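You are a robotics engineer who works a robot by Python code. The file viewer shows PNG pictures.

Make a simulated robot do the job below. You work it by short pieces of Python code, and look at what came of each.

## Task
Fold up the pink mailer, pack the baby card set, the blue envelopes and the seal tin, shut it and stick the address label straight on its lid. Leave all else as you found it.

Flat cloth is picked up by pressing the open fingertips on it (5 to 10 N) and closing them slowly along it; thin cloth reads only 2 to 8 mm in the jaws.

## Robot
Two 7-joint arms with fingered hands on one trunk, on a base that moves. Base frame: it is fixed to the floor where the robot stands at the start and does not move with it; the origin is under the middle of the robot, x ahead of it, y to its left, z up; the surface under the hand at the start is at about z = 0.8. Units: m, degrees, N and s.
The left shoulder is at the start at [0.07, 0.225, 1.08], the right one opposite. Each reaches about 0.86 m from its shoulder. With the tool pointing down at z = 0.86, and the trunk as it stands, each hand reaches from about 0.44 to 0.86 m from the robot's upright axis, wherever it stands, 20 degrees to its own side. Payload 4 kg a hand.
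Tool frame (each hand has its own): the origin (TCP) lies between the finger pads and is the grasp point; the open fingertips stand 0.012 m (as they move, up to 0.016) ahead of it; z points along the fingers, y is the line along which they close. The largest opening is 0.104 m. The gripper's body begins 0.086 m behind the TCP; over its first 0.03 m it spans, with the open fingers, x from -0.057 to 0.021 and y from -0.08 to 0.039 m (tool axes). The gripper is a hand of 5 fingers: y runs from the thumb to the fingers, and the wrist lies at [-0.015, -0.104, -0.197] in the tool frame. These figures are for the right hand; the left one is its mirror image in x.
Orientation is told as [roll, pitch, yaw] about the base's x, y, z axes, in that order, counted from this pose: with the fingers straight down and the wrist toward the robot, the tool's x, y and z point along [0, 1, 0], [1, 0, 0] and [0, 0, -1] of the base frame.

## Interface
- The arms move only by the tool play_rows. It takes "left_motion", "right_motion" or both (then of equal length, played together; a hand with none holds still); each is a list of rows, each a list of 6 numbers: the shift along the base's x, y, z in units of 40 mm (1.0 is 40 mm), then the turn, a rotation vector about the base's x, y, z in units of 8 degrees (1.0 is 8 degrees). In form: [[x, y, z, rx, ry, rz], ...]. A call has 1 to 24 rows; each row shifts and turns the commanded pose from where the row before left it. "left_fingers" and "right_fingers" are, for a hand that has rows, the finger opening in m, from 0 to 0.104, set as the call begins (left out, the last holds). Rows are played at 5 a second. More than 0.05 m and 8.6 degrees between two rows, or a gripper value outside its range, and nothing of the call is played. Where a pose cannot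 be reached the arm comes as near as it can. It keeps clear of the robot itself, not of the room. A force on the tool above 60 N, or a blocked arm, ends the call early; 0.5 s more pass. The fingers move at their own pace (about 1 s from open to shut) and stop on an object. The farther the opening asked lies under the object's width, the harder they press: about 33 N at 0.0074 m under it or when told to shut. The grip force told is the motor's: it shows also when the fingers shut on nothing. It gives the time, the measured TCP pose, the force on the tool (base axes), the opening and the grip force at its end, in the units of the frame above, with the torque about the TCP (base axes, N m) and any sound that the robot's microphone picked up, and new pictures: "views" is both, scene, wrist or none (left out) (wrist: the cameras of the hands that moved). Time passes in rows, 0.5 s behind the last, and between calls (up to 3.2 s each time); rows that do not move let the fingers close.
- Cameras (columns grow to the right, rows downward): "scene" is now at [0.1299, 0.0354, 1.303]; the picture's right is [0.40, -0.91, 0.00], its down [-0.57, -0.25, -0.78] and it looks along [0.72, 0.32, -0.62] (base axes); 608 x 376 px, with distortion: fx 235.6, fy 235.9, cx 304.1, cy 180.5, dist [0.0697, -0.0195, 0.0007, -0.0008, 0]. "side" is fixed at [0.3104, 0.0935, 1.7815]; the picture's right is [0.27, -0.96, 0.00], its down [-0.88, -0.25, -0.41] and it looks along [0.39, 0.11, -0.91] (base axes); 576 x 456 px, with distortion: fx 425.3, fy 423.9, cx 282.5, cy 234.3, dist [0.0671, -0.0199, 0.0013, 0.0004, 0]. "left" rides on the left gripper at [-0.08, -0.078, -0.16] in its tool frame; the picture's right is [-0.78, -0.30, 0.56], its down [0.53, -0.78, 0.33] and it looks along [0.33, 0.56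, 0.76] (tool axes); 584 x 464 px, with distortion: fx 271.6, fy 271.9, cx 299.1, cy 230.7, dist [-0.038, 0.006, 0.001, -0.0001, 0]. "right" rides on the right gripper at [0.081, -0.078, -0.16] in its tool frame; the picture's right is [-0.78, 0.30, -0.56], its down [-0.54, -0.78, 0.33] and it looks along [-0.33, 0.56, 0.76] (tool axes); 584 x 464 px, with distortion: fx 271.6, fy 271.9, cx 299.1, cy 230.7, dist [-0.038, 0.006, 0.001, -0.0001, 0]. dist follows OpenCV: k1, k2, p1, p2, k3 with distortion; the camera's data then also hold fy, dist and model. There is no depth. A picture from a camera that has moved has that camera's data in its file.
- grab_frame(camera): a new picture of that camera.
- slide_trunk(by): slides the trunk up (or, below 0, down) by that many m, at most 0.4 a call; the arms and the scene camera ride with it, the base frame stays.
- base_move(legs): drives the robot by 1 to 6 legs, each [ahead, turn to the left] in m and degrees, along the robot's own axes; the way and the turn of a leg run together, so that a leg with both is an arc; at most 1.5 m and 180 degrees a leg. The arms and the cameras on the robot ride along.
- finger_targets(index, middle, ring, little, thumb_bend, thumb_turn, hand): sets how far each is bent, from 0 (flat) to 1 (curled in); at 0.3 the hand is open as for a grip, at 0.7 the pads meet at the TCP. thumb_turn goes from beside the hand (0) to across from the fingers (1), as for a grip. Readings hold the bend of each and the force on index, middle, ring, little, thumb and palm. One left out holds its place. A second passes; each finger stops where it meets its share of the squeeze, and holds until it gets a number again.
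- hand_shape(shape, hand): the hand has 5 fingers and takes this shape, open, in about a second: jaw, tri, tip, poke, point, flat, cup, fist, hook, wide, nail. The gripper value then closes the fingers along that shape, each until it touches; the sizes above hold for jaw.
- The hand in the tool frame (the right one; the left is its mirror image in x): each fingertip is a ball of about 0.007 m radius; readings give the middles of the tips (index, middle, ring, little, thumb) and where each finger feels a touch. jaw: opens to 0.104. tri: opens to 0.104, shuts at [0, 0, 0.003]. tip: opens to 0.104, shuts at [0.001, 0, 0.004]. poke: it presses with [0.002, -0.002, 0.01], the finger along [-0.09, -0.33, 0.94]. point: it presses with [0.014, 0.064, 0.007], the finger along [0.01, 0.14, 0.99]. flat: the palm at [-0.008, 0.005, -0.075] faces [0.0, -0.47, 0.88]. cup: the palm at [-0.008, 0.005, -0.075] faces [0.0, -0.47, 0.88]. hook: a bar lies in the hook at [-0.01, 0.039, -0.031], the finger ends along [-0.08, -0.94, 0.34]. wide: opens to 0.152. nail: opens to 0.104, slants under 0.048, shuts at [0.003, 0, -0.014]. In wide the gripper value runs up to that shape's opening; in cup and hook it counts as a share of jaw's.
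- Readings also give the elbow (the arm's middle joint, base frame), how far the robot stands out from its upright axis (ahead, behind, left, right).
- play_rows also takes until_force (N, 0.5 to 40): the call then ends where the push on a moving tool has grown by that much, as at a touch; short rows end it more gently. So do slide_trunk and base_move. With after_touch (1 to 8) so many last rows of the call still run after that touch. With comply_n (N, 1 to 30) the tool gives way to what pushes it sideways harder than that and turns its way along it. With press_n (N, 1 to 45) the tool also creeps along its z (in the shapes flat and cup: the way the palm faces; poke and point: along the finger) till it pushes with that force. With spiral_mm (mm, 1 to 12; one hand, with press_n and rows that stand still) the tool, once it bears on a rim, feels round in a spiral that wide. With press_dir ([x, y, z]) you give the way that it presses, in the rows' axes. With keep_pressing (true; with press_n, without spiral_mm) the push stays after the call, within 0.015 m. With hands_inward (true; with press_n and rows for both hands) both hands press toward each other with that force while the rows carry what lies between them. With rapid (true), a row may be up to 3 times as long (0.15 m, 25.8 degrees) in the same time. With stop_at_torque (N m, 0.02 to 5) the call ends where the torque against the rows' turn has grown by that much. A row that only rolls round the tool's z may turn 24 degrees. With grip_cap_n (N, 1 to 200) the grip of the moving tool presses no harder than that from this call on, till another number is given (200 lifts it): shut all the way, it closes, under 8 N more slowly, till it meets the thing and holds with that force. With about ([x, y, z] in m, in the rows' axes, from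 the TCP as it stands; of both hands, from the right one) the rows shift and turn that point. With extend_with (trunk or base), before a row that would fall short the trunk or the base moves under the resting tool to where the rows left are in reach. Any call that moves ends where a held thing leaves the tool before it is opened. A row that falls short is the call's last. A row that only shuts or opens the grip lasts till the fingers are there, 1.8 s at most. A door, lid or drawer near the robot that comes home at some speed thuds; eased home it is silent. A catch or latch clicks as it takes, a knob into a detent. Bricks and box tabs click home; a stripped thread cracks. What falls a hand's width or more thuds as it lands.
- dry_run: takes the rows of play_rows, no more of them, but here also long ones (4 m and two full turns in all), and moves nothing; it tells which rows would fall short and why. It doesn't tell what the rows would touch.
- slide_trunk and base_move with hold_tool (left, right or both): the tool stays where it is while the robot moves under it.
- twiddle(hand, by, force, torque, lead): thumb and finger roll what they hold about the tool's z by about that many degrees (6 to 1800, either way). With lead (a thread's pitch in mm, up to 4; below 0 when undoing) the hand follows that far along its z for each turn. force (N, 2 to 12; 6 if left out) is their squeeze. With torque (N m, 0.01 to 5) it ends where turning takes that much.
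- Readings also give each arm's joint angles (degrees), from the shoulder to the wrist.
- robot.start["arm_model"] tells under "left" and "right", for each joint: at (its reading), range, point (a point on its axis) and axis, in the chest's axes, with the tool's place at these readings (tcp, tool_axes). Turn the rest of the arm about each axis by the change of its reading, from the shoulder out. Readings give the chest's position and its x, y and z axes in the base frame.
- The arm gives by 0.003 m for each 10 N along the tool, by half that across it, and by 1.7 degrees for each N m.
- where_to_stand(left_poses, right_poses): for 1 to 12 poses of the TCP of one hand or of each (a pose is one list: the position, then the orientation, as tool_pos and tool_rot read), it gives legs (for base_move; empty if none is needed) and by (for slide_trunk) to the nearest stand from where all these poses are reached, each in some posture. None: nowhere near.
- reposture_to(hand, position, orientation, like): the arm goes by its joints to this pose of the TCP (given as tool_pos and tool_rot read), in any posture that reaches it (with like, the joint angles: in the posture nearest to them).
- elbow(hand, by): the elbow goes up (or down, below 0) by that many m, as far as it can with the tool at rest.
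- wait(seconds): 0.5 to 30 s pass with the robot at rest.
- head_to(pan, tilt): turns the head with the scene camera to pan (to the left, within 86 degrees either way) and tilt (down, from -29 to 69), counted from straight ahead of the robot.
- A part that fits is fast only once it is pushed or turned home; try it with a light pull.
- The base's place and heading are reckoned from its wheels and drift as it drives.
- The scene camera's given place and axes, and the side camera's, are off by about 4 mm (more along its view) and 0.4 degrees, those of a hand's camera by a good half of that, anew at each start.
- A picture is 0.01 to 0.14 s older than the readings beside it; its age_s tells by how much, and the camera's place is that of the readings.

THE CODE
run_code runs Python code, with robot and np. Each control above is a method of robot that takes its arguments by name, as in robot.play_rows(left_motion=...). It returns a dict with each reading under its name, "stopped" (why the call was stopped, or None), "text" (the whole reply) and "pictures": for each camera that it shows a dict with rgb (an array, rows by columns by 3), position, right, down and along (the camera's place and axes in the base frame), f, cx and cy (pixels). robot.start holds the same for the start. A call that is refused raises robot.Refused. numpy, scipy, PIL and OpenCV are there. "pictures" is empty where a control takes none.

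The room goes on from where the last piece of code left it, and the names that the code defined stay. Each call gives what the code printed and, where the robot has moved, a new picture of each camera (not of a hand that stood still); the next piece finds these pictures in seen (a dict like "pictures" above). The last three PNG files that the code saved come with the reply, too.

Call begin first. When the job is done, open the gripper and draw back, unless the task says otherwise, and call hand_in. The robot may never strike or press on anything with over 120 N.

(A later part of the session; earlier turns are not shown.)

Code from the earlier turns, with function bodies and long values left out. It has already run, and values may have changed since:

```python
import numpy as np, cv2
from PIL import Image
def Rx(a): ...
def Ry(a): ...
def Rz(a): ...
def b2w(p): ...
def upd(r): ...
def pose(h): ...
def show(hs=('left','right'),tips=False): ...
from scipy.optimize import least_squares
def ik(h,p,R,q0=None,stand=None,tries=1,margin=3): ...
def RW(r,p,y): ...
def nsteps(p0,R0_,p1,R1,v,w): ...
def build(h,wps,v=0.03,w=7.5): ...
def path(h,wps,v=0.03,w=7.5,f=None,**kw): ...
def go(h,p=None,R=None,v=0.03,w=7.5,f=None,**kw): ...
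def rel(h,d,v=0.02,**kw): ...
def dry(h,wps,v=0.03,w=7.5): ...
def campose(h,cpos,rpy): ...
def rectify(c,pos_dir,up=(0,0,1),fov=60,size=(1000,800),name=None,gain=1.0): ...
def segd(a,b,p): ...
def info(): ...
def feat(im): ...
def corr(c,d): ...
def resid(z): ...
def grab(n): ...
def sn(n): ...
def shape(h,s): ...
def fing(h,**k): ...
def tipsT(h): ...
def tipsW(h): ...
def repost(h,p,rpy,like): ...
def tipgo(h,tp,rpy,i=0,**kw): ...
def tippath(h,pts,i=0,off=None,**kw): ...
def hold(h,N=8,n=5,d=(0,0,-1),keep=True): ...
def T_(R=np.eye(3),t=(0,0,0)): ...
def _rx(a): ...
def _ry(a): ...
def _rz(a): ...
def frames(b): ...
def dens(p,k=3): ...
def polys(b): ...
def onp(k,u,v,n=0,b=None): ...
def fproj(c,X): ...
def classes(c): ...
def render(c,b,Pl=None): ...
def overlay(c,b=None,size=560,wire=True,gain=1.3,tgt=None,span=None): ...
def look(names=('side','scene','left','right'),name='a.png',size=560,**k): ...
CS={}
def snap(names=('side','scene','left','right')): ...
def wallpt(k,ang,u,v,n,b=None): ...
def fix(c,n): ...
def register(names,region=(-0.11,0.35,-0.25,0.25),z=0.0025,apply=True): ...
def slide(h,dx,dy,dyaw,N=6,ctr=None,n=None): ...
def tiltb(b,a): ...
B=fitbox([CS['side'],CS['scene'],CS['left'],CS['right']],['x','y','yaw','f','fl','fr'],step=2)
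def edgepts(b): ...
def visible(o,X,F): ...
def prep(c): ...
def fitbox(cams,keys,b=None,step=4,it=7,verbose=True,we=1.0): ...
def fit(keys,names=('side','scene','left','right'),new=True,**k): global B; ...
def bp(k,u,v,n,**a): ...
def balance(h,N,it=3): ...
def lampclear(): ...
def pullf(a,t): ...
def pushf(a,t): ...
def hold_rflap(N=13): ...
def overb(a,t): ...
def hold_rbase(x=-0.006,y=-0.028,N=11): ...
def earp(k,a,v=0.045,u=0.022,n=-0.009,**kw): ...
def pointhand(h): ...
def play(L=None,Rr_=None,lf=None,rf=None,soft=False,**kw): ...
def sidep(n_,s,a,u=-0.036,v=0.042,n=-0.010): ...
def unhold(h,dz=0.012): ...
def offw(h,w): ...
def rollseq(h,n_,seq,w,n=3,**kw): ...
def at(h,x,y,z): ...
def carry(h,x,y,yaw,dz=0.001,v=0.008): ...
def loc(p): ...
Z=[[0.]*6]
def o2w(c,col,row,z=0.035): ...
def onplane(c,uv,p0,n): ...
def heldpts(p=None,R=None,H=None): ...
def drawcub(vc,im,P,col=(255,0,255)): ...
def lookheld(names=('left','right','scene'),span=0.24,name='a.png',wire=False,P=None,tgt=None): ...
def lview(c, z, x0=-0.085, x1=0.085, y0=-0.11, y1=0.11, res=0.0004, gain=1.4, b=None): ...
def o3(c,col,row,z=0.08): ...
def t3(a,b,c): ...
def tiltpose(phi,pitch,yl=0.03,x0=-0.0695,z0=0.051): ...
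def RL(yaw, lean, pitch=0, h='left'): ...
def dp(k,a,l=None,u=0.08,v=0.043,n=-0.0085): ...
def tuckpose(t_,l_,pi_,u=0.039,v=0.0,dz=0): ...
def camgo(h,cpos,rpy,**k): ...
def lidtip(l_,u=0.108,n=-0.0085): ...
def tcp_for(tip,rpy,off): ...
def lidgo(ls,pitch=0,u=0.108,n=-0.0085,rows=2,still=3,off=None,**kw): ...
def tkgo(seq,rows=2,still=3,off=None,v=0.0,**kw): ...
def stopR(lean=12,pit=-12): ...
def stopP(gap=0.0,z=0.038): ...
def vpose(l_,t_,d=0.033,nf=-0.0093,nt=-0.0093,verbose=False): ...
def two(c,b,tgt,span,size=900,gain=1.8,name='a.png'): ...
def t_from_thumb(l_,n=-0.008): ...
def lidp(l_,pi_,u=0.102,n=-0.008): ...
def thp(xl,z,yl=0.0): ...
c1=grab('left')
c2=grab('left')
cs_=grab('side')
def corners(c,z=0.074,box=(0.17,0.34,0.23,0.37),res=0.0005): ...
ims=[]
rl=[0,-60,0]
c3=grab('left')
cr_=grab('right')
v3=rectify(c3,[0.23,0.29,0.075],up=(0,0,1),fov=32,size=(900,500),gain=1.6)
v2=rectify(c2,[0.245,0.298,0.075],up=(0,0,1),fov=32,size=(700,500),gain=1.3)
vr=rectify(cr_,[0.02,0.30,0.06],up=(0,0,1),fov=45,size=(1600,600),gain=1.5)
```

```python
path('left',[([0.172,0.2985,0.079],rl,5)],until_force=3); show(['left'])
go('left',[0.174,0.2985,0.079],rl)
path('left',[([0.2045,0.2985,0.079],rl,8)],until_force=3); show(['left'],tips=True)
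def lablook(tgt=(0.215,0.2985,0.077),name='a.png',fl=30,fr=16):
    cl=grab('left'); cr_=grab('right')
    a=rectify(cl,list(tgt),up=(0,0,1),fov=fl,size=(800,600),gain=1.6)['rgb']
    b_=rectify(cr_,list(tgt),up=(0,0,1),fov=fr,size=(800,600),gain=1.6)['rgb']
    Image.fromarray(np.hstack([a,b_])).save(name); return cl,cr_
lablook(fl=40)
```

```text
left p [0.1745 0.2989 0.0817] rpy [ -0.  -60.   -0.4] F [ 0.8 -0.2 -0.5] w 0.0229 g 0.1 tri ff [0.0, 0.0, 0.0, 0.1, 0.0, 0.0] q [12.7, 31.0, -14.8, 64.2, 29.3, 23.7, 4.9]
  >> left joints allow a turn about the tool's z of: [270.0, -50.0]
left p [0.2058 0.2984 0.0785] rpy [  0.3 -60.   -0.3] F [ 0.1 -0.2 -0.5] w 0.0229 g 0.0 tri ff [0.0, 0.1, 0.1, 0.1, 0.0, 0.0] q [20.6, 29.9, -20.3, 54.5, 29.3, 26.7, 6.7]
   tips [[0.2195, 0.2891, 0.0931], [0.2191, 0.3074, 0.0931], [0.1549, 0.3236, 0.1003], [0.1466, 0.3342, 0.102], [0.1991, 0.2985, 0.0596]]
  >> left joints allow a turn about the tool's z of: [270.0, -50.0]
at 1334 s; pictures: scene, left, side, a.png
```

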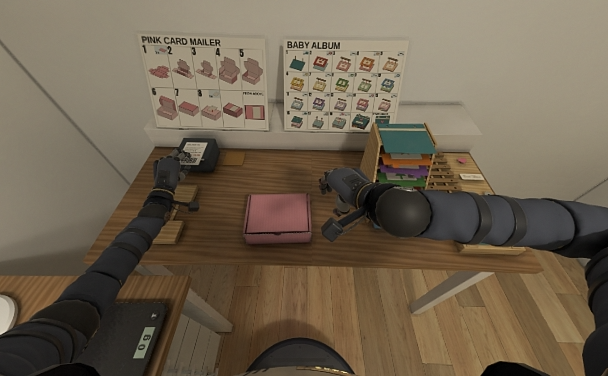

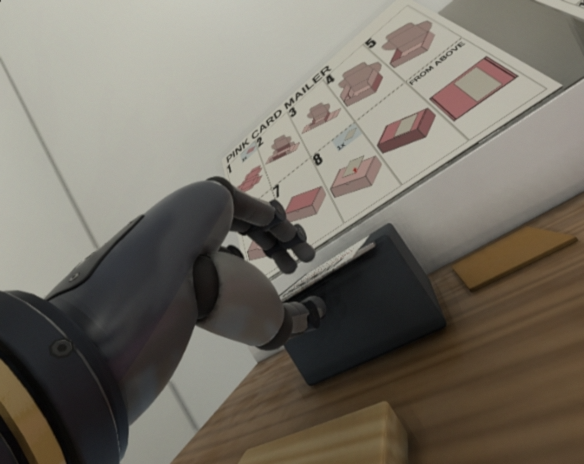

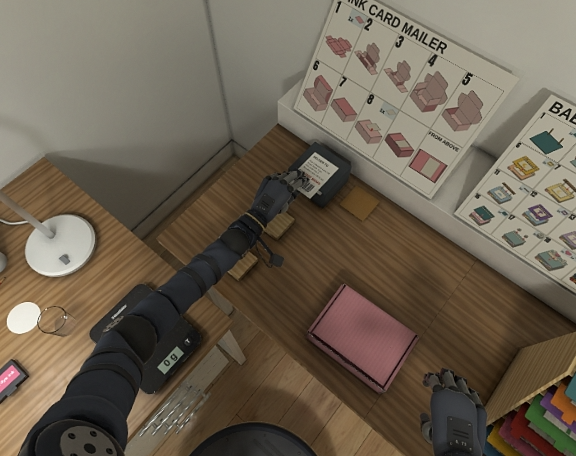

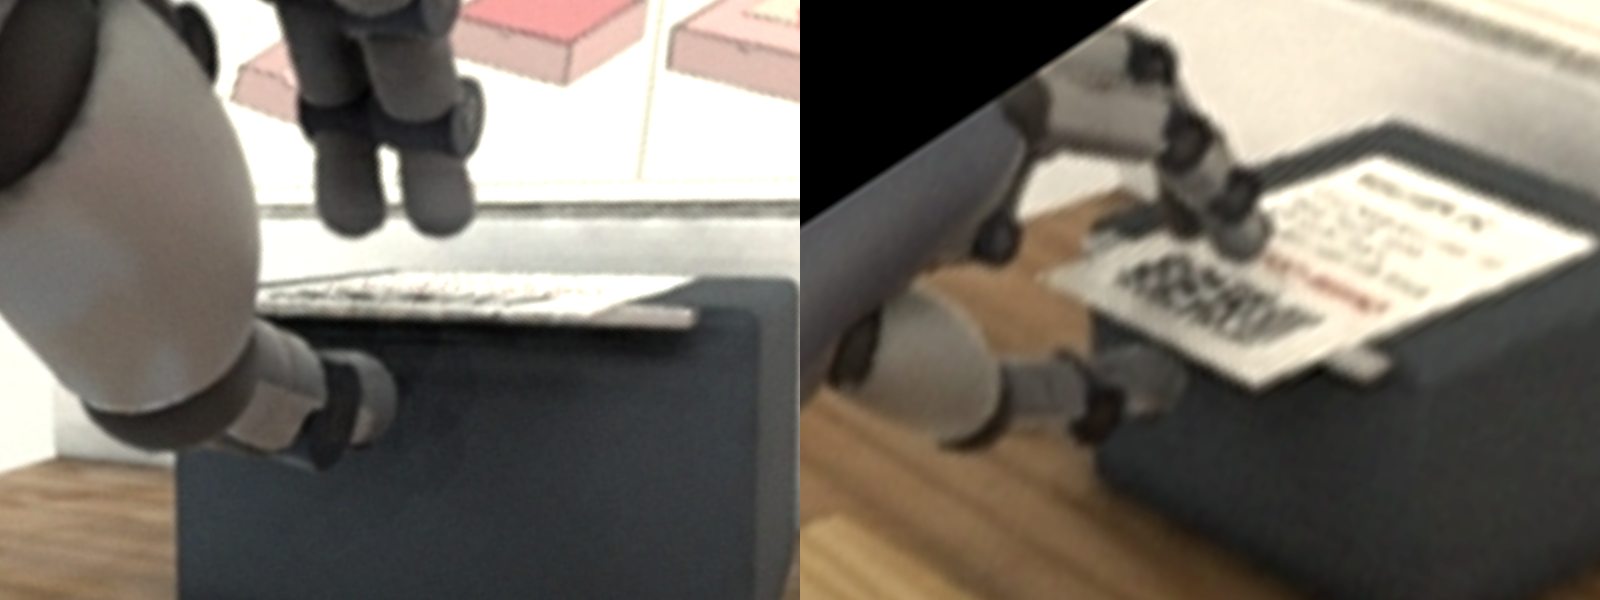

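```python
play(L=Z*8,lf=0.0,grip_cap_n=6,soft=True)
show(['left'],tips=True); print(tipsT('left'))
lablook(fl=40)
```

```text
left p [0.2057 0.2989 0.0787] rpy [  0.2 -60.3  -0.3] F [0.  0.2 1.6] w 0.001 g 5.6 tri ff [2.7, 5.4, 0.0, 0.0, 6.5, 0.0] q [20.6, 29.9, -20.3, 54.4, 29.3, 27.0, 6.7]
   tips [[0.2122, 0.2909, 0.0832], [0.2131, 0.3079, 0.0835], [0.1457, 0.3239, 0.1061], [0.1414, 0.3354, 0.1082], [0.2053, 0.2989, 0.0712]]
  >> left_mean force: [0.25, -0.07, 0.79]
  >> left_touch: [[-0.009, 0.0013, 0.0057], [0.0059, 0.0038, 0.0101], -, -, [-0.0006, -0.0061, -0.0088]]
  >> right_mean force: [0.06, 0.07, -0.03]
  >> left joints allow a turn about the tool's z of: [270.0, -50.0]
[[-0.008   0.0071  0.0034]
 [ 0.009   0.0078  0.004 ]
 [ 0.025  -0.006  -0.0657]
 [ 0.0365 -0.0063 -0.0705]
 [ 0.     -0.0067  0.0033]]
at 1336 s; pictures: scene, left, side, a.png
```

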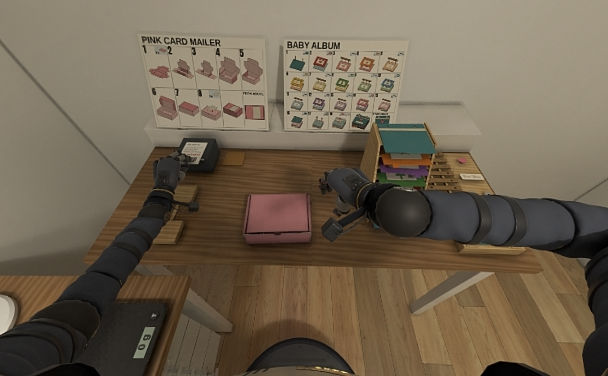

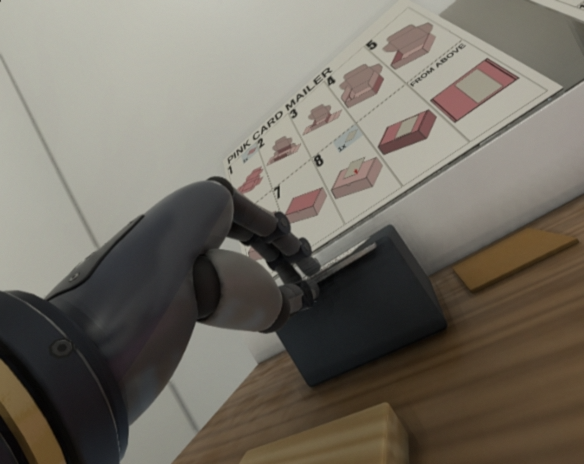

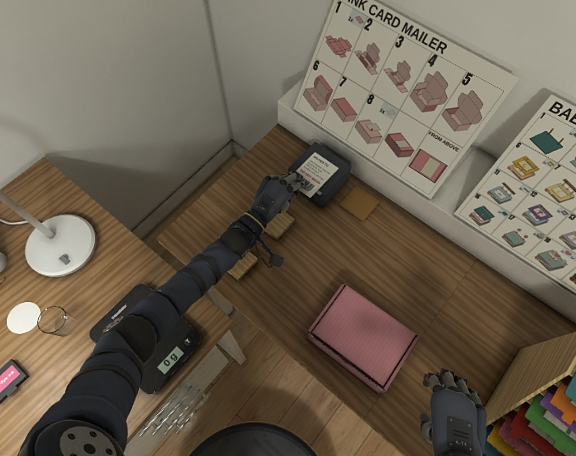

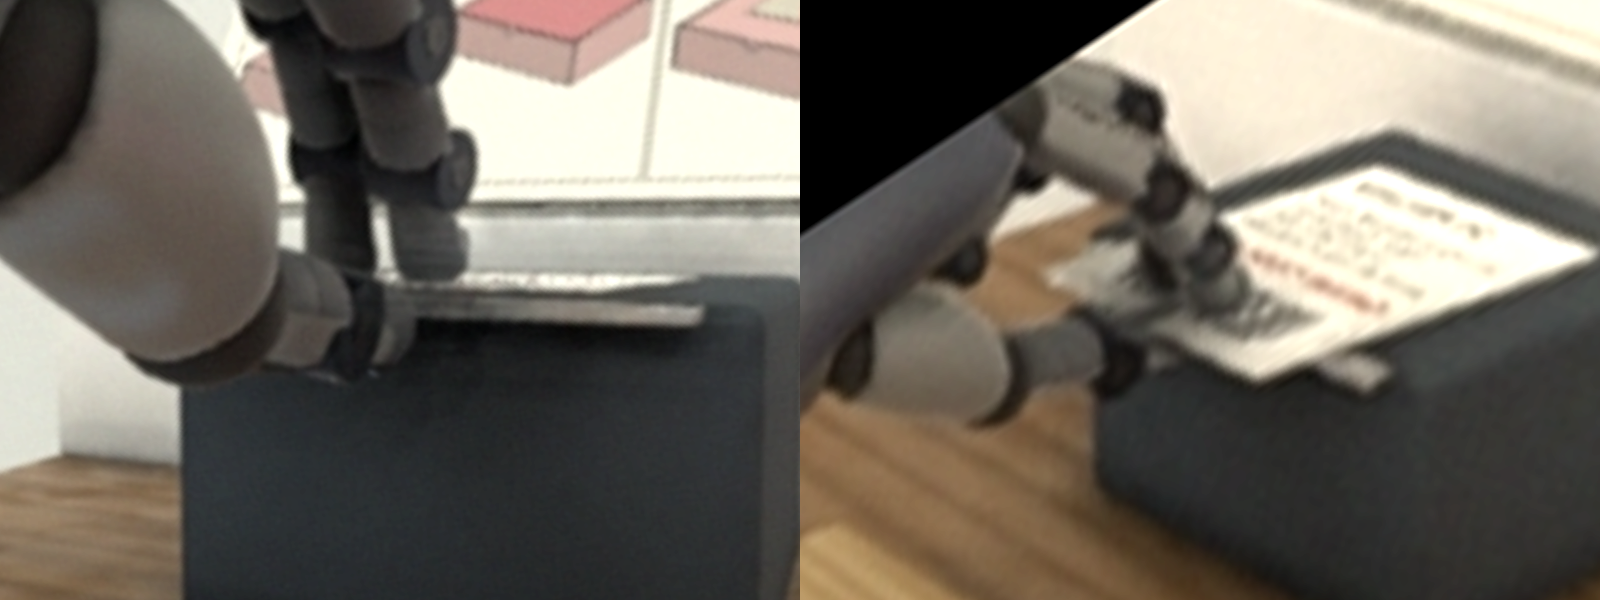

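```python
path('left',[([0.2055,0.2989,0.091],rl,6)],until_force=5,soft=True)
play(L=Z*2,soft=True)
show(['left'],tips=True); print(tipsT('left'))
lablook(tgt=(0.24,0.2985,0.082),fl=40,fr=20)
```

```text
left p [0.2051 0.2989 0.092 ] rpy [  0.1 -60.1  -0.3] F [ 0.2 -0.  -0.4] w 0.0003 g 6.1 tri ff [2.2, 2.4, 0.0, 0.0, 4.1, 0.0] q [19.6, 30.5, -18.8, 58.1, 29.9, 24.1, 5.7]
   tips [[0.2115, 0.2909, 0.0965], [0.2108, 0.308, 0.0959], [0.1469, 0.3245, 0.1205], [0.1414, 0.3361, 0.1224], [0.2052, 0.2989, 0.0852]]
  >> left_mean force: [0.2, 0.08, 0.36]
  >> left_touch: [[-0.0078, 0.0016, 0.0065], [0.0091, 0.002, 0.0049], -, -, [0.0004, -0.0033, -0.005]]
  >> right_mean force: [-0.05, 0.21, 0.34]
  >> left joints allow a turn about the tool's z of: [280.0, -50.0]
[[-0.008   0.0071  0.0034]
 [ 0.0091  0.0062  0.003 ]
 [ 0.0254 -0.0043 -0.0647]
 [ 0.037  -0.0054 -0.0704]
 [ 0.     -0.0058  0.0035]]
at 1338 s; pictures: scene, left, side, a.png
```

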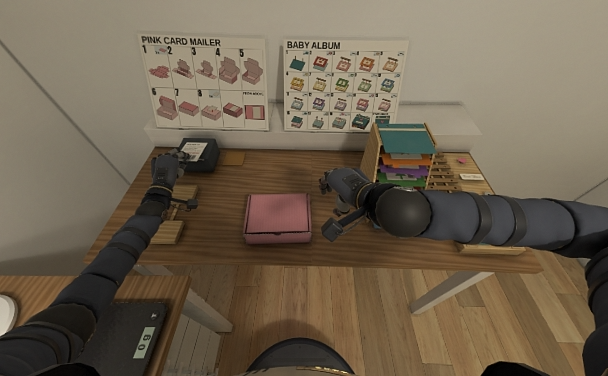

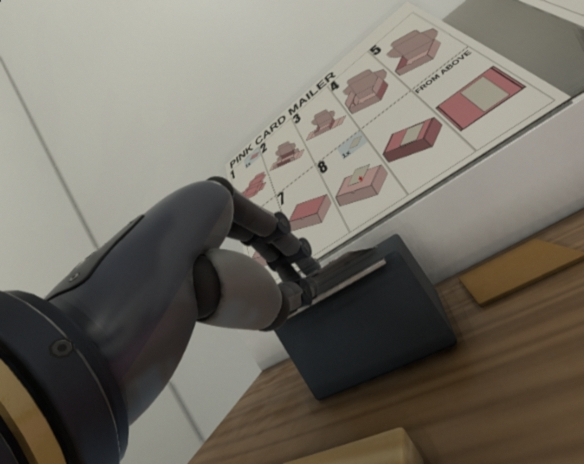

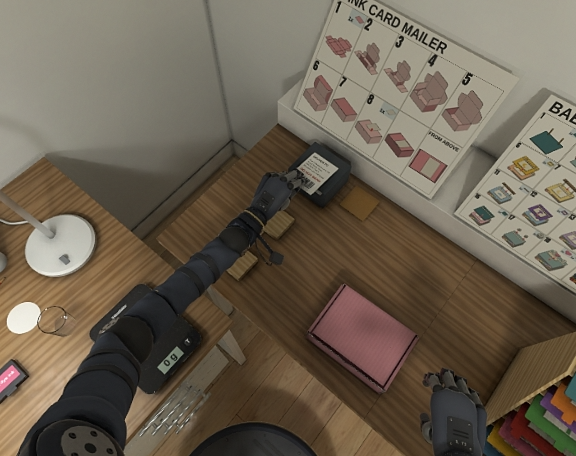

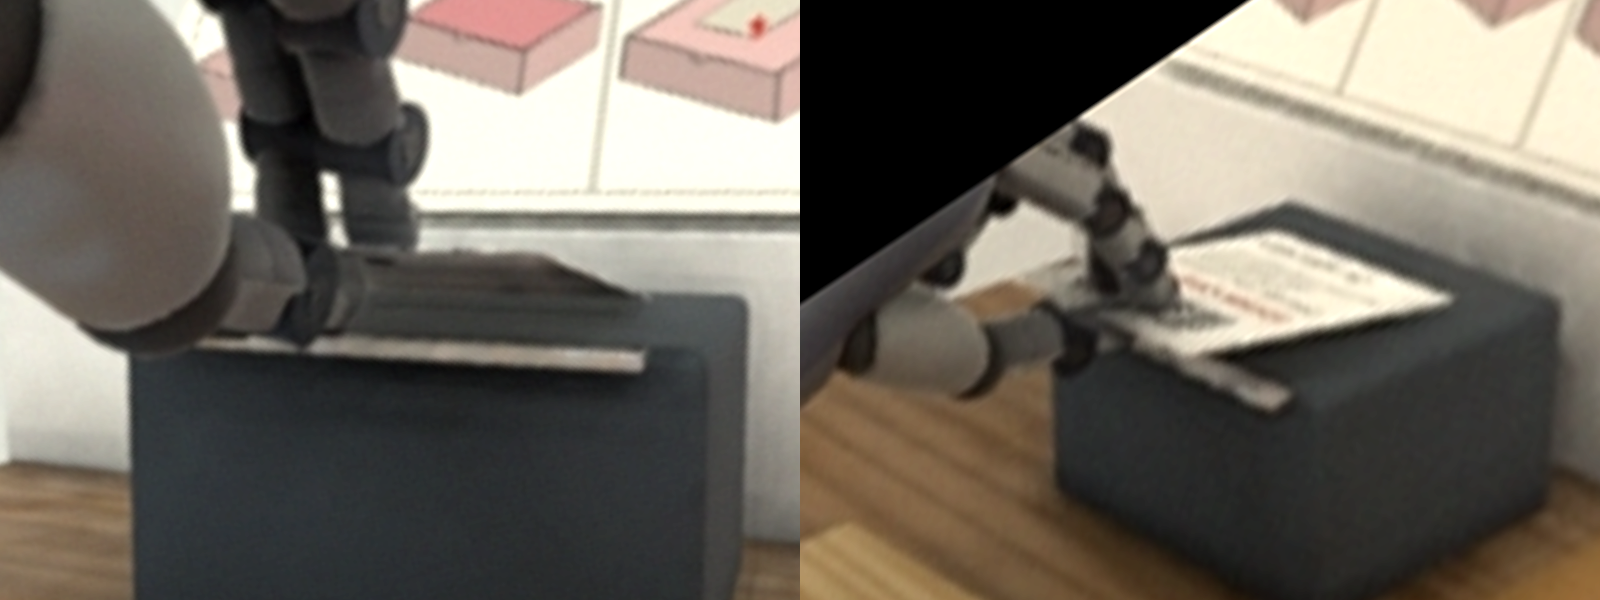

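```python
path('left',[([0.207,0.2989,0.115],rl,6),([0.209,0.2989,0.14],rl,6),([0.205,0.2989,0.17],rl,5)],until_force=4,soft=True)
play(L=Z*2,soft=True)
show(['left'],tips=True); print(tipsT('left'))
lablook(tgt=(0.25,0.2985,0.14),fl=45,fr=24)
```

```text
left p [0.2042 0.2998 0.1696] rpy [  0.2 -59.9   0.2] F [-0.4  0.1  0.6] w 0.0 g 5.6 tri ff [1.5, 1.9, 0.1, 0.0, 3.4, 0.0] q [15.7, 31.8, -9.2, 75.2, 31.5, 8.6, 1.3]
   tips [[0.21, 0.2916, 0.1732], [0.2095, 0.3084, 0.1731], [0.1459, 0.3247, 0.1984], [0.1404, 0.3362, 0.2003], [0.2035, 0.2998, 0.1648]]
  >> left_mean force: [-0.15, 0.05, 0.41]
  >> left_touch: [[-0.0082, 0.0008, 0.0033], [0.0083, 0.0, 0.0028], -, -, [-0.0001, -0.0005, 0.0034]]
  >> right_mean force: [0.11, 0.23, -0.53]
  >> left joints allow a turn about the tool's z of: [280.0, -40.0]
[[-0.0082  0.006   0.0031]
 [ 0.0086  0.0057  0.0028]
 [ 0.0254 -0.0043 -0.0647]
 [ 0.037  -0.0054 -0.0704]
 [ 0.     -0.0045  0.0018]]
at 1343 s; pictures: scene, left, side, a.png
```

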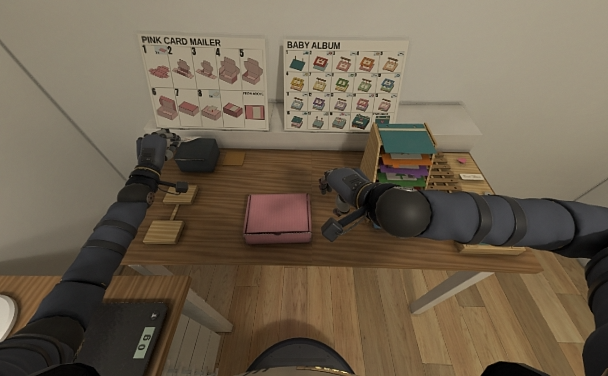

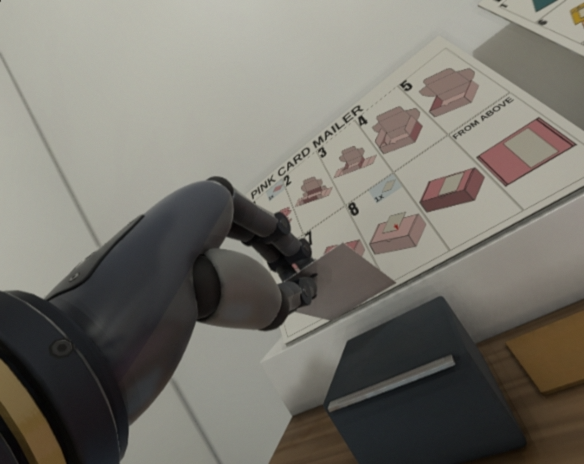

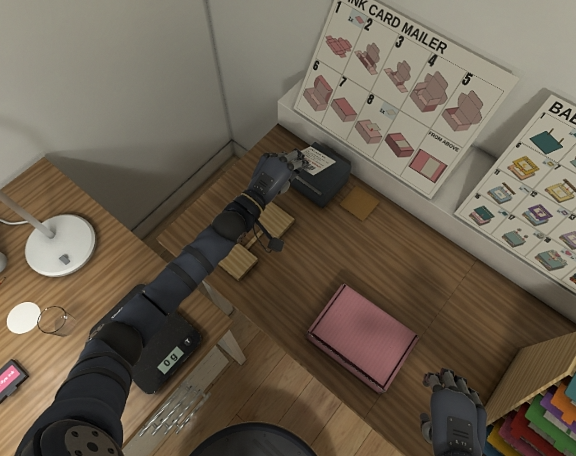

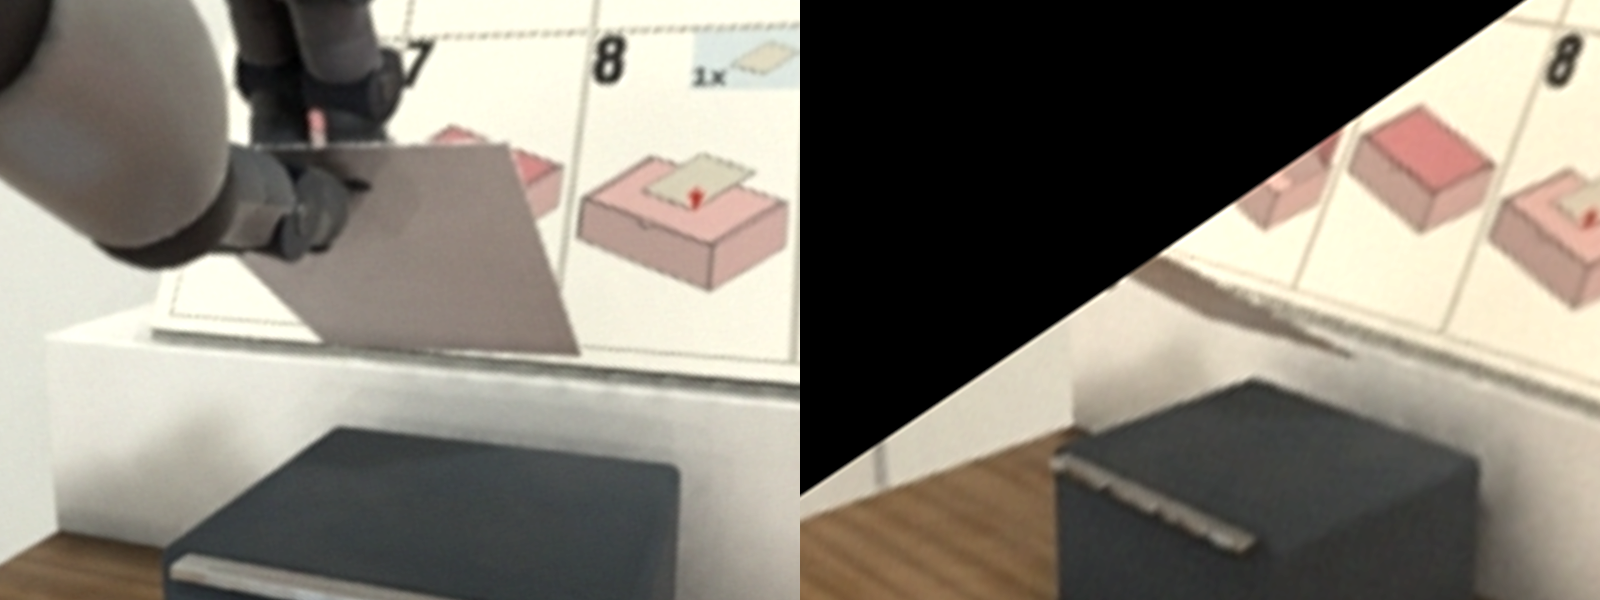

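```python
shape('right','point'); play(Rr_=Z*4); print(tipsT('right'))
rl2=[0,-60,2.2]
tgt=at('l',-0.045,-0.015,0.18)
dry('left',[([0.12,0.25,0.18],rl),([0.04,0.10,0.18],rl),(tgt,rl2),(at('l',-0.047,-0.015,0.088),rl2),(at('l',-0.09,-0.015,0.088),rl2)])
print(ik('left',at('l',-0.047,-0.015,0.088),RW(*rl2)))
```

```text
[[ 0.0146  0.0634  0.0001]
 [-0.0084 -0.0068 -0.0567]
 [-0.0248 -0.0099 -0.0627]
 [-0.0379 -0.0107 -0.0671]
 [ 0.0169  0.0306 -0.027 ]]
every row is in reach
left fingertips at the last pose, as now bent (base frame): [[0.44, -0.025, 0.892], [0.446, -0.009, 0.892], [0.394, 0.03, 0.917], [0.393, 0.044, 0.919], [0.438, -0.015, 0.882]]
(np.float64(0.0), array([-23.,  -7., -24., 100.,  41.,  29., -57.]), array([-0.535,  0.078,  0.164]))
at 1346 s; pictures: scene, right, side
```

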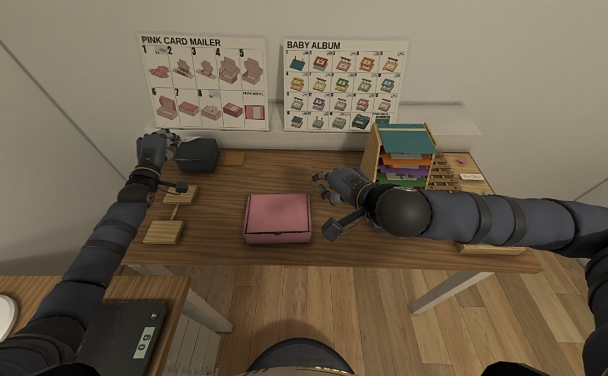

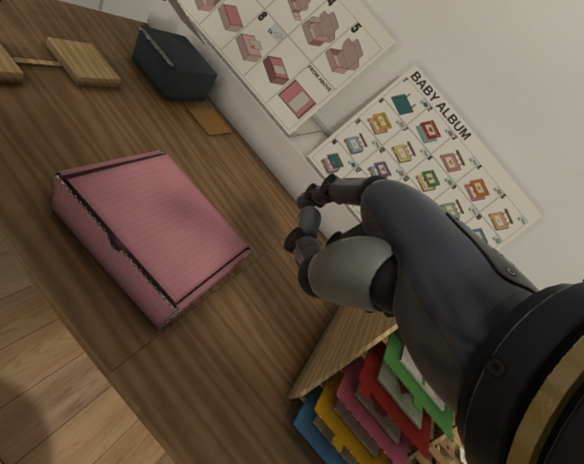

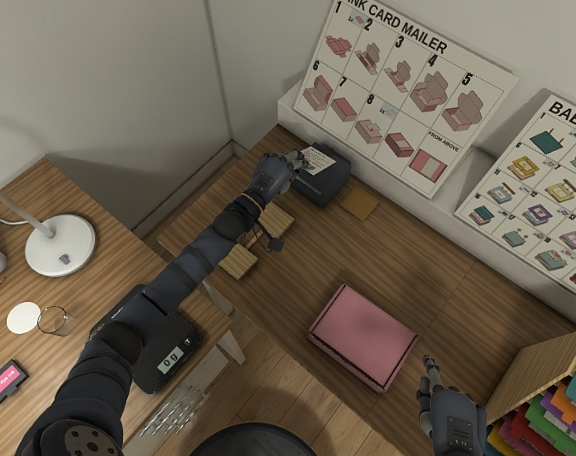

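```python
path('right',[([0.02,-0.21,0.16],[0,-25,50])])
path('left',[([0.12,0.25,0.18],rl)],v=0.015,soft=True); info()
path('left',[([0.04,0.10,0.18],rl)],v=0.015,soft=True); info()
path('left',[(tgt,rl2)],v=0.015,soft=True); info()
show(['left','right'])
snap()
ims=[rectify(CS[n],at('l',0,-0.015,0.11),up=(1,0,0.3) if n in('side','scene') else (0,0,1),fov=f_,size=(700,560),gain=1.4)['rgb'] for n,f_ in (('side',18),('scene',32),('left',65),('right',55))]
Image.fromarray(np.vstack([np.hstack(ims[:2]),np.hstack(ims[2:])])).save('a.png')
```

```text
chest [-0.4914 -0.097   0.4705] head 0.4 elbows [-0.412  0.255  0.166] [-0.251 -0.6    0.396]
lamp clearance 0.221
chest [-0.4912 -0.0972  0.4704] head 0.4 elbows [-0.486  0.108  0.147] [-0.251 -0.6    0.396]
lamp clearance 0.251
chest [-0.4909 -0.0968  0.4707] head 0.4 elbows [-0.469  0.186  0.149] [-0.251 -0.6    0.396]
lamp clearance 0.23
left p [-0.031  -0.0432  0.1799] rpy [ -0.3 -59.9   2. ] F [-0.3 -0.3 -0.6] w 0.0 g 6.0 tri ff [2.1, 1.9, 0.1, 0.0, 4.2, 0.1] q [-10.6, 12.8, -44.7, 117.6, -87.8, -47.4, 81.5]
right p [ 0.0193 -0.2136  0.1613] rpy [ -0.1 -25.1  50.4] F [ 0.  -0.5 -0.2] w 0.0002 g 0.1 point ff [0.1, 0.1, 0.0, 0.1, 0.0, 0.0] q [67.1, 60.6, -95.5, 114.5, 33.6, -12.4, 37.8]
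  >> left_touch: [[-0.0079, 0.0007, 0.0026], [0.0088, -0.0007, 0.0025], -, -, [-0.0002, 0.0002, 0.0032]]
  >> left joints allow a turn about the tool's z of: [290.0, -50.0]
at 1356 s; pictures: scene, right, left, side, a.png
```

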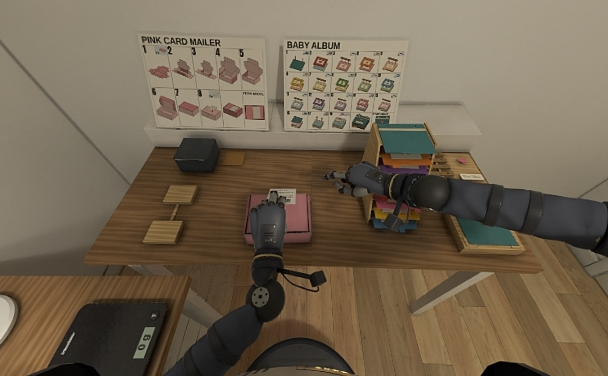

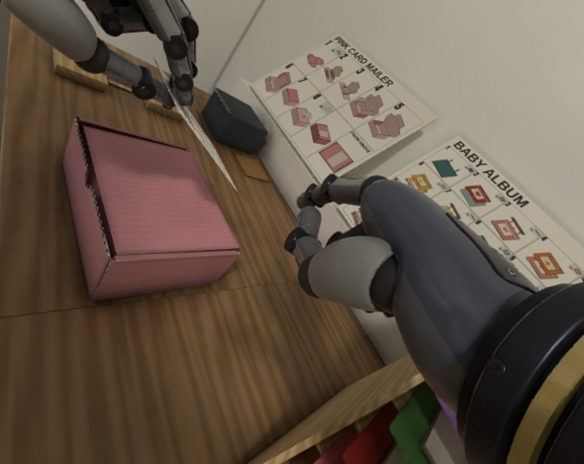

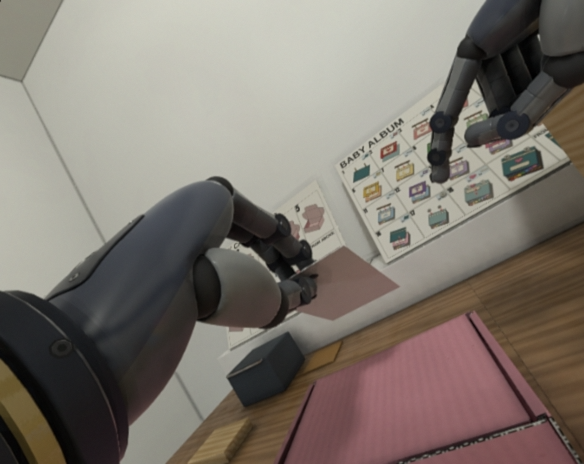

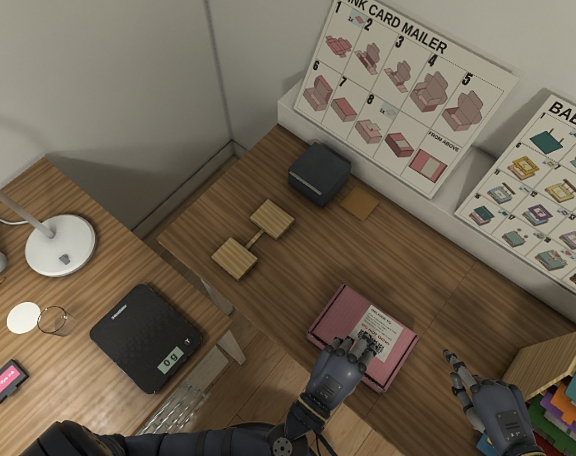

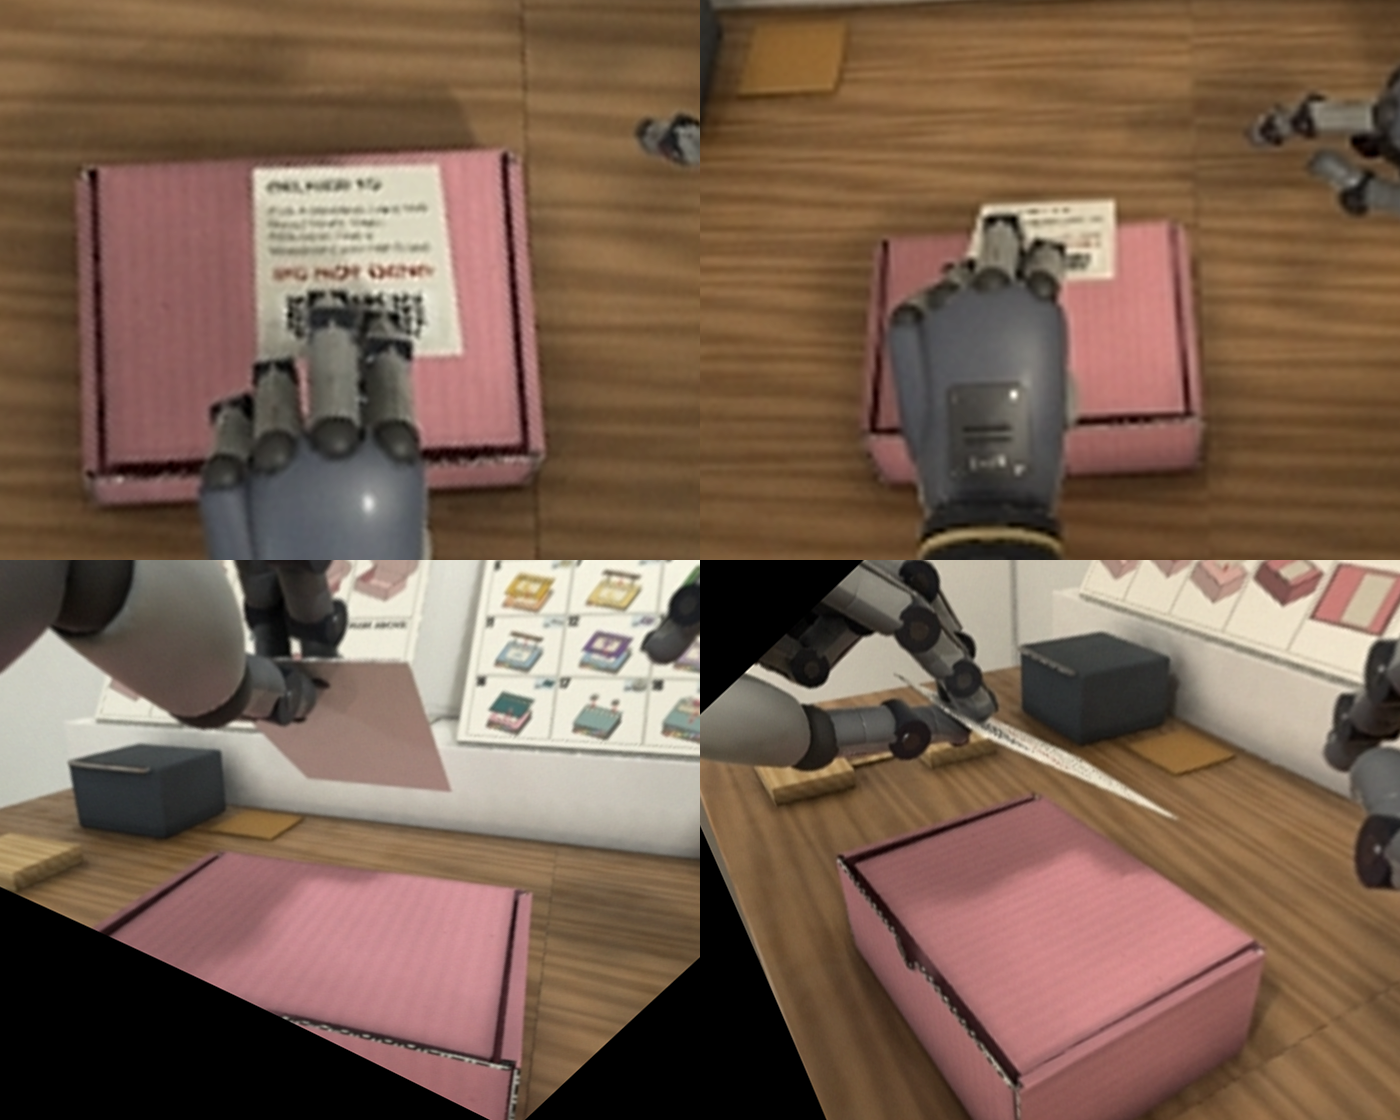

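```python
VV={n:rectify(CS[n],at('l',0,-0.015,0.11),up=(1,0,0.3) if n in('side','scene') else (0,0,1),fov=f_,size=(700,560),gain=1.4) for n,f_ in (('side',18),('scene',32),('left',65),('right',55))}
LC={'fl':(1,1),'fr':(1,-1),'nr':(-1,-1),'nl':(-1,1)}
def labpts(x,L=0.1165,Wd=0.0775):
    R=Rz(x[5])@Ry(x[4])@Rx(x[3]); return {k:np.array(x[:3])+R@np.array([a*L/2,b*Wd/2,0]) for k,(a,b) in LC.items()}
def labfit(obs,x0,wt={'side':0.6,'scene':0.4,'left':1,'right':1}):
    def res(x):
        P_=labpts(x); return np.concatenate([wt[n]*(fproj(VV[n],P_[k][None])[0]-uv) for n,k,uv in obs])
    s=least_squares(res,x0,x_scale=[1e-3]*3+[1]*3); print('res',np.round(s.fun,1)); return s.x
obs=[('side','fl',(253,168)),('side','fr',(437,165)),('side','nr',(464,352)),('scene','fl',(283,203)),('scene','fr',(415,199)),('scene','nr',(414,277)),
 ('left','nr',(411,103)),('left','fr',(451,231)),('left','fl',(308,217)),('right','fr',(477,259)),('right','nl',(193,114))]
LX=labfit(obs,[0.01,-0.04,0.155,0,30,2]); print(LX)
for k,p_ in labpts(LX).items(): print(k,loc(p_))
print(loc(pose('left')[0]), [loc(t_) for t_ in tipsW('left')[[0,1,4]]])
for n in ('side','scene','left','right'):
    bb=fitbox([CS[n]],['x','y','yaw'])
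```

```text
res [-2.7 -1.6  0.  -1.8 -0.5  2.2 -2.   0.2 -1.  -0.5 -0.3 -0.1  0.3 -0.2  1.6  1.6 -1.   1.8  4.4  1.6 -3.2 -2.2]
[ 0.012  -0.043   0.1556  0.5404 33.1249  1.5715]
fl [0.0464 0.0249 0.1214]
fr [ 0.0452 -0.0526  0.1208]
nr [-0.0524 -0.0515  0.1844]
nl [-0.0511  0.0259  0.1851]
[-0.046  -0.0119  0.1772] [array([-0.0397, -0.0198,  0.1793]), array([-0.0406, -0.0033,  0.1807]), array([-0.0455, -0.0103,  0.1717])]
{'x': 0.0152, 'y': -0.0277, 'yaw': 2.9}
{'x': 0.0136, 'y': -0.0281, 'yaw': 2.4}
{'x': 0.0147, 'y': -0.0282, 'yaw': 2.0}
{'x': 0.0133, 'y': -0.0276, 'yaw': 2.2}
at 1356 s; pictures: none, as the robot has not moved
```

```python
B.update(x=0.0142,y=-0.028,yaw=2.3,l=90.5,t=90,f=87)
pL,RL_=pose('left'); LP=labpts(LX)
far=(LP['fl']+LP['fr'])/2
FARt=RL_.T@(far-pL); print(FARt)
Rn=Rz(B['yaw']-LX[5])@RL_
ftgt=at('l',0.0585,-0.015,0.0675+0.005)
pn=ftgt-Rn@FARt; print(pn,loc(pn))
path('left',[(pn+[0,0,0.02],Rn,5),(pn,Rn,5)],soft=True)
show(['left']); print(pose('left')[0]-pn)
def labviews(z=0.08,wire=None,name='a.png'):
    global VV
    snap()
    VV={n:rectify(CS[n],at('l',0.0,-0.015,z),up=(1,0,0.3) if n in('side','scene') else (0,0,1),fov=f_,size=(700,560),gain=1.4) for n,f_ in (('side',15),('scene',27),('left',50),('right',42))}
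    ims=[]
    for n in ('side','scene','left','right'):
        im=VV[n]['rgb'].copy()
        if wire is not None:
            for p_ in wire:
                uv=fproj(VV[n],np.array([p_]))[0]; cv2.drawMarker(im,(int(round(uv[0])),int(round(uv[1]))),(0,200,0),cv2.MARKER_CROSS,9,1)
        ims.append(im)
    Image.fromarray(np.vstack([np.hstack(ims[:2]),np.hstack(ims[2:])])).save(name)
p1,R1=pose('left')
pred=[p1+R1@(RL_.T@(q_-pL)) for q_ in LP.values()]
labviews(wire=pred+[bp('l',u_,v_,-0.001) for u_ in (0,0.1305) for v_ in (-0.087,0.087)])
```

```text
[-0.0012 -0.0025  0.1076]
[-0.0185 -0.0434  0.1286] [-0.0333 -0.0141  0.1259]
left p [-0.0194 -0.0439  0.1267] rpy [ -0.2 -59.8   2.9] F [0.9 0.2 0.1] w 0.0 g 6.0 tri ff [2.5, 2.1, 0.0, 0.0, 4.6, 0.1] q [-8.3, 12.6, -45.7, 106.4, -95.1, -49.6, 94.0]
  >> left_touch: [[-0.0092, -0.0001, 0.003], [0.0099, 0.001, 0.0028], -, -, [0.0002, -0.0008, 0.0029]]
  >> left joints allow a turn about the tool's z of: [290.0, -50.0]
[-0.0009 -0.0005 -0.0019]
at 1358 s; pictures: scene, left, side, a.png
```

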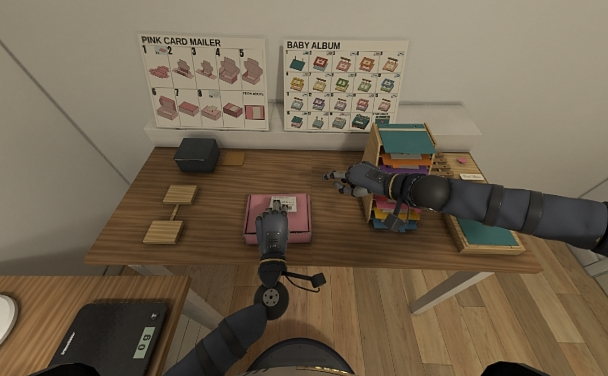

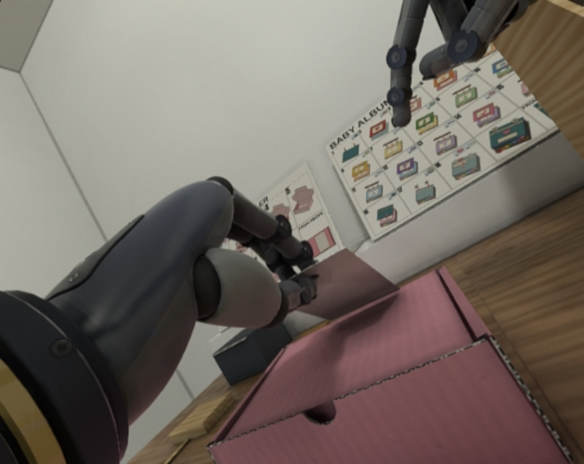

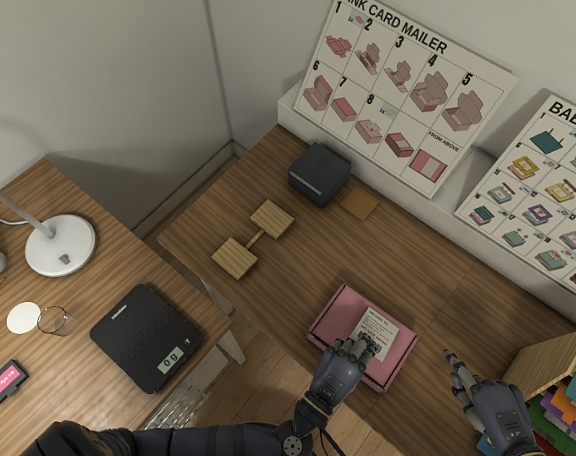

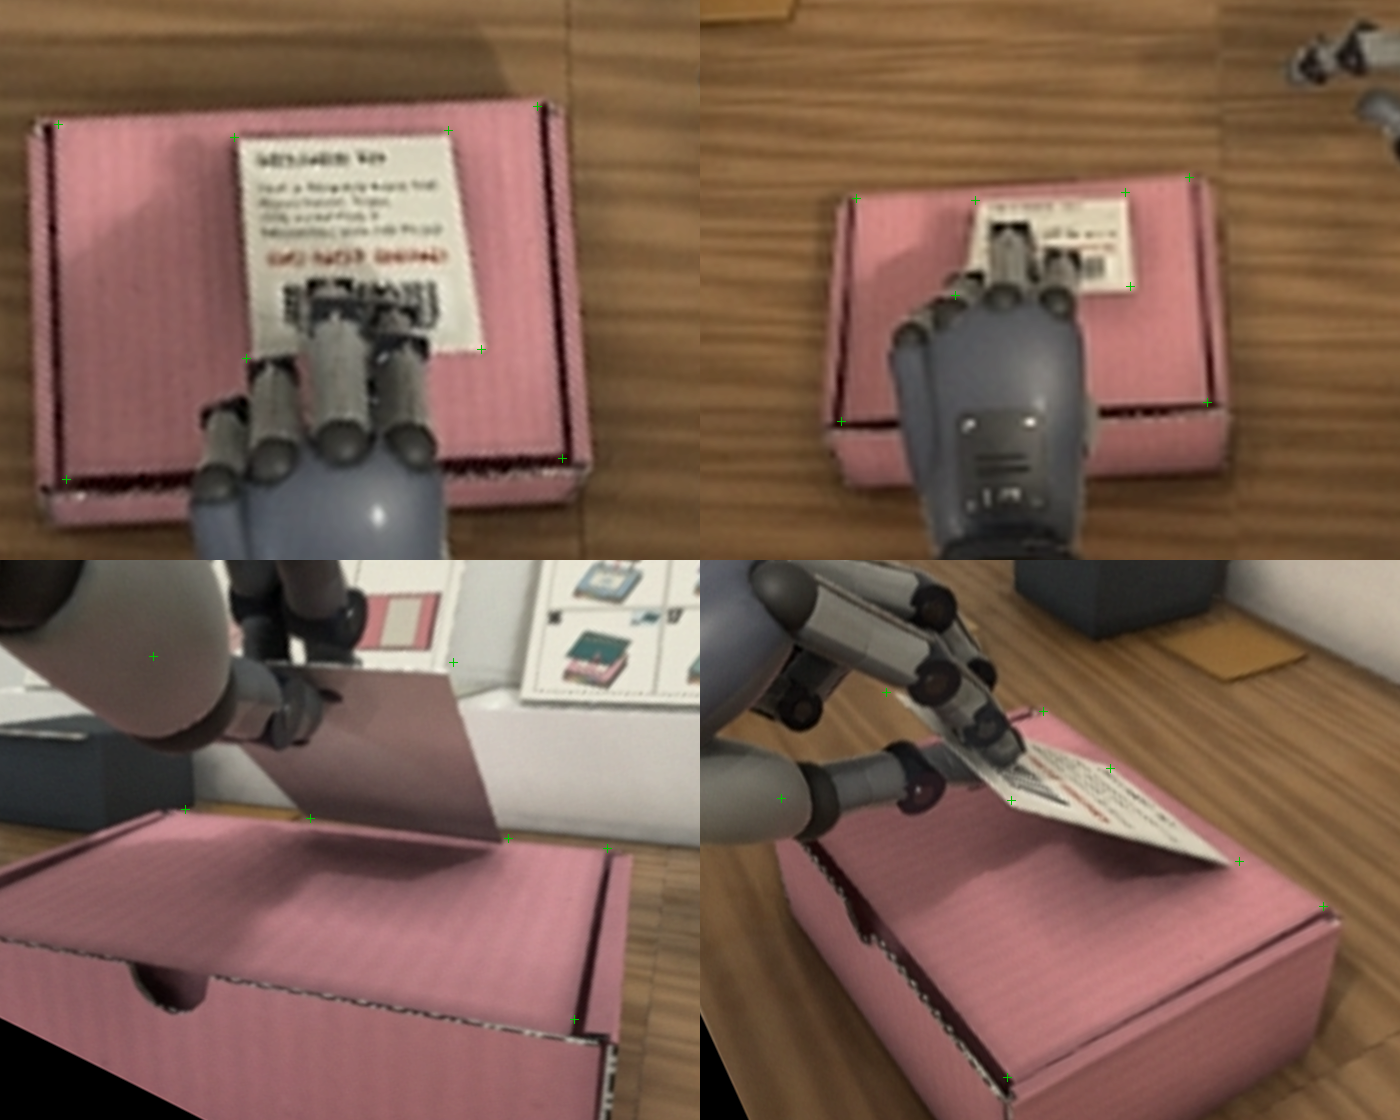

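```python
Rn2=Rz(1.0)@R1
ZL=0.0675
def arc(th,xf=0.0605,yl=-0.015,Lp=0.1045):
    pin=at('l',xf-Lp*np.cos(np.radians(th)),yl,ZL+Lp*np.sin(np.radians(th)))
    return pin-Rn2@np.array([-0.0012,0,0.003])
print(loc(p1),loc(arc(34)),loc(arc(14)),loc(arc(9.5)))
path('left',[(arc(34.5),Rn2,3),(arc(28),Rn2,4),(arc(21),Rn2,4),(arc(14),Rn2,4)],soft=True,until_force=3)
play(L=Z*2,soft=True)
show(['left']); print(pose('left')[0]-arc(14))
labviews(z=0.07)
```

```text
[-0.0342 -0.0145  0.124 ] [-0.0288 -0.0139  0.1247] [-0.0435 -0.0139  0.0916] [-0.0452 -0.0139  0.0836]
left p [-0.0276 -0.0439  0.0949] rpy [ -0.3 -60.    4. ] F [ 0.2  0.6 -0.2] w 0.0 g 6.2 tri ff [3.0, 1.8, 0.1, 0.0, 4.6, 0.0] q [-8.5, 12.6, -47.6, 100.7, -99.9, -53.2, 101.0]
  >> left_mean force: [0.17, -0.17, 0.0]
  >> left_touch: [[-0.0078, -0.0002, 0.0055], [0.0092, -0.0005, 0.0047], -, -, [0.0004, -0.0016, 0.0024]]
  >> right_mean force: [-0.04, 0.33, -0.36]
  >> left joints allow a turn about the tool's z of: [290.0, -50.0]
[ 0.0011 -0.0003  0.0006]
at 1362 s; pictures: scene, left, side, a.png
```

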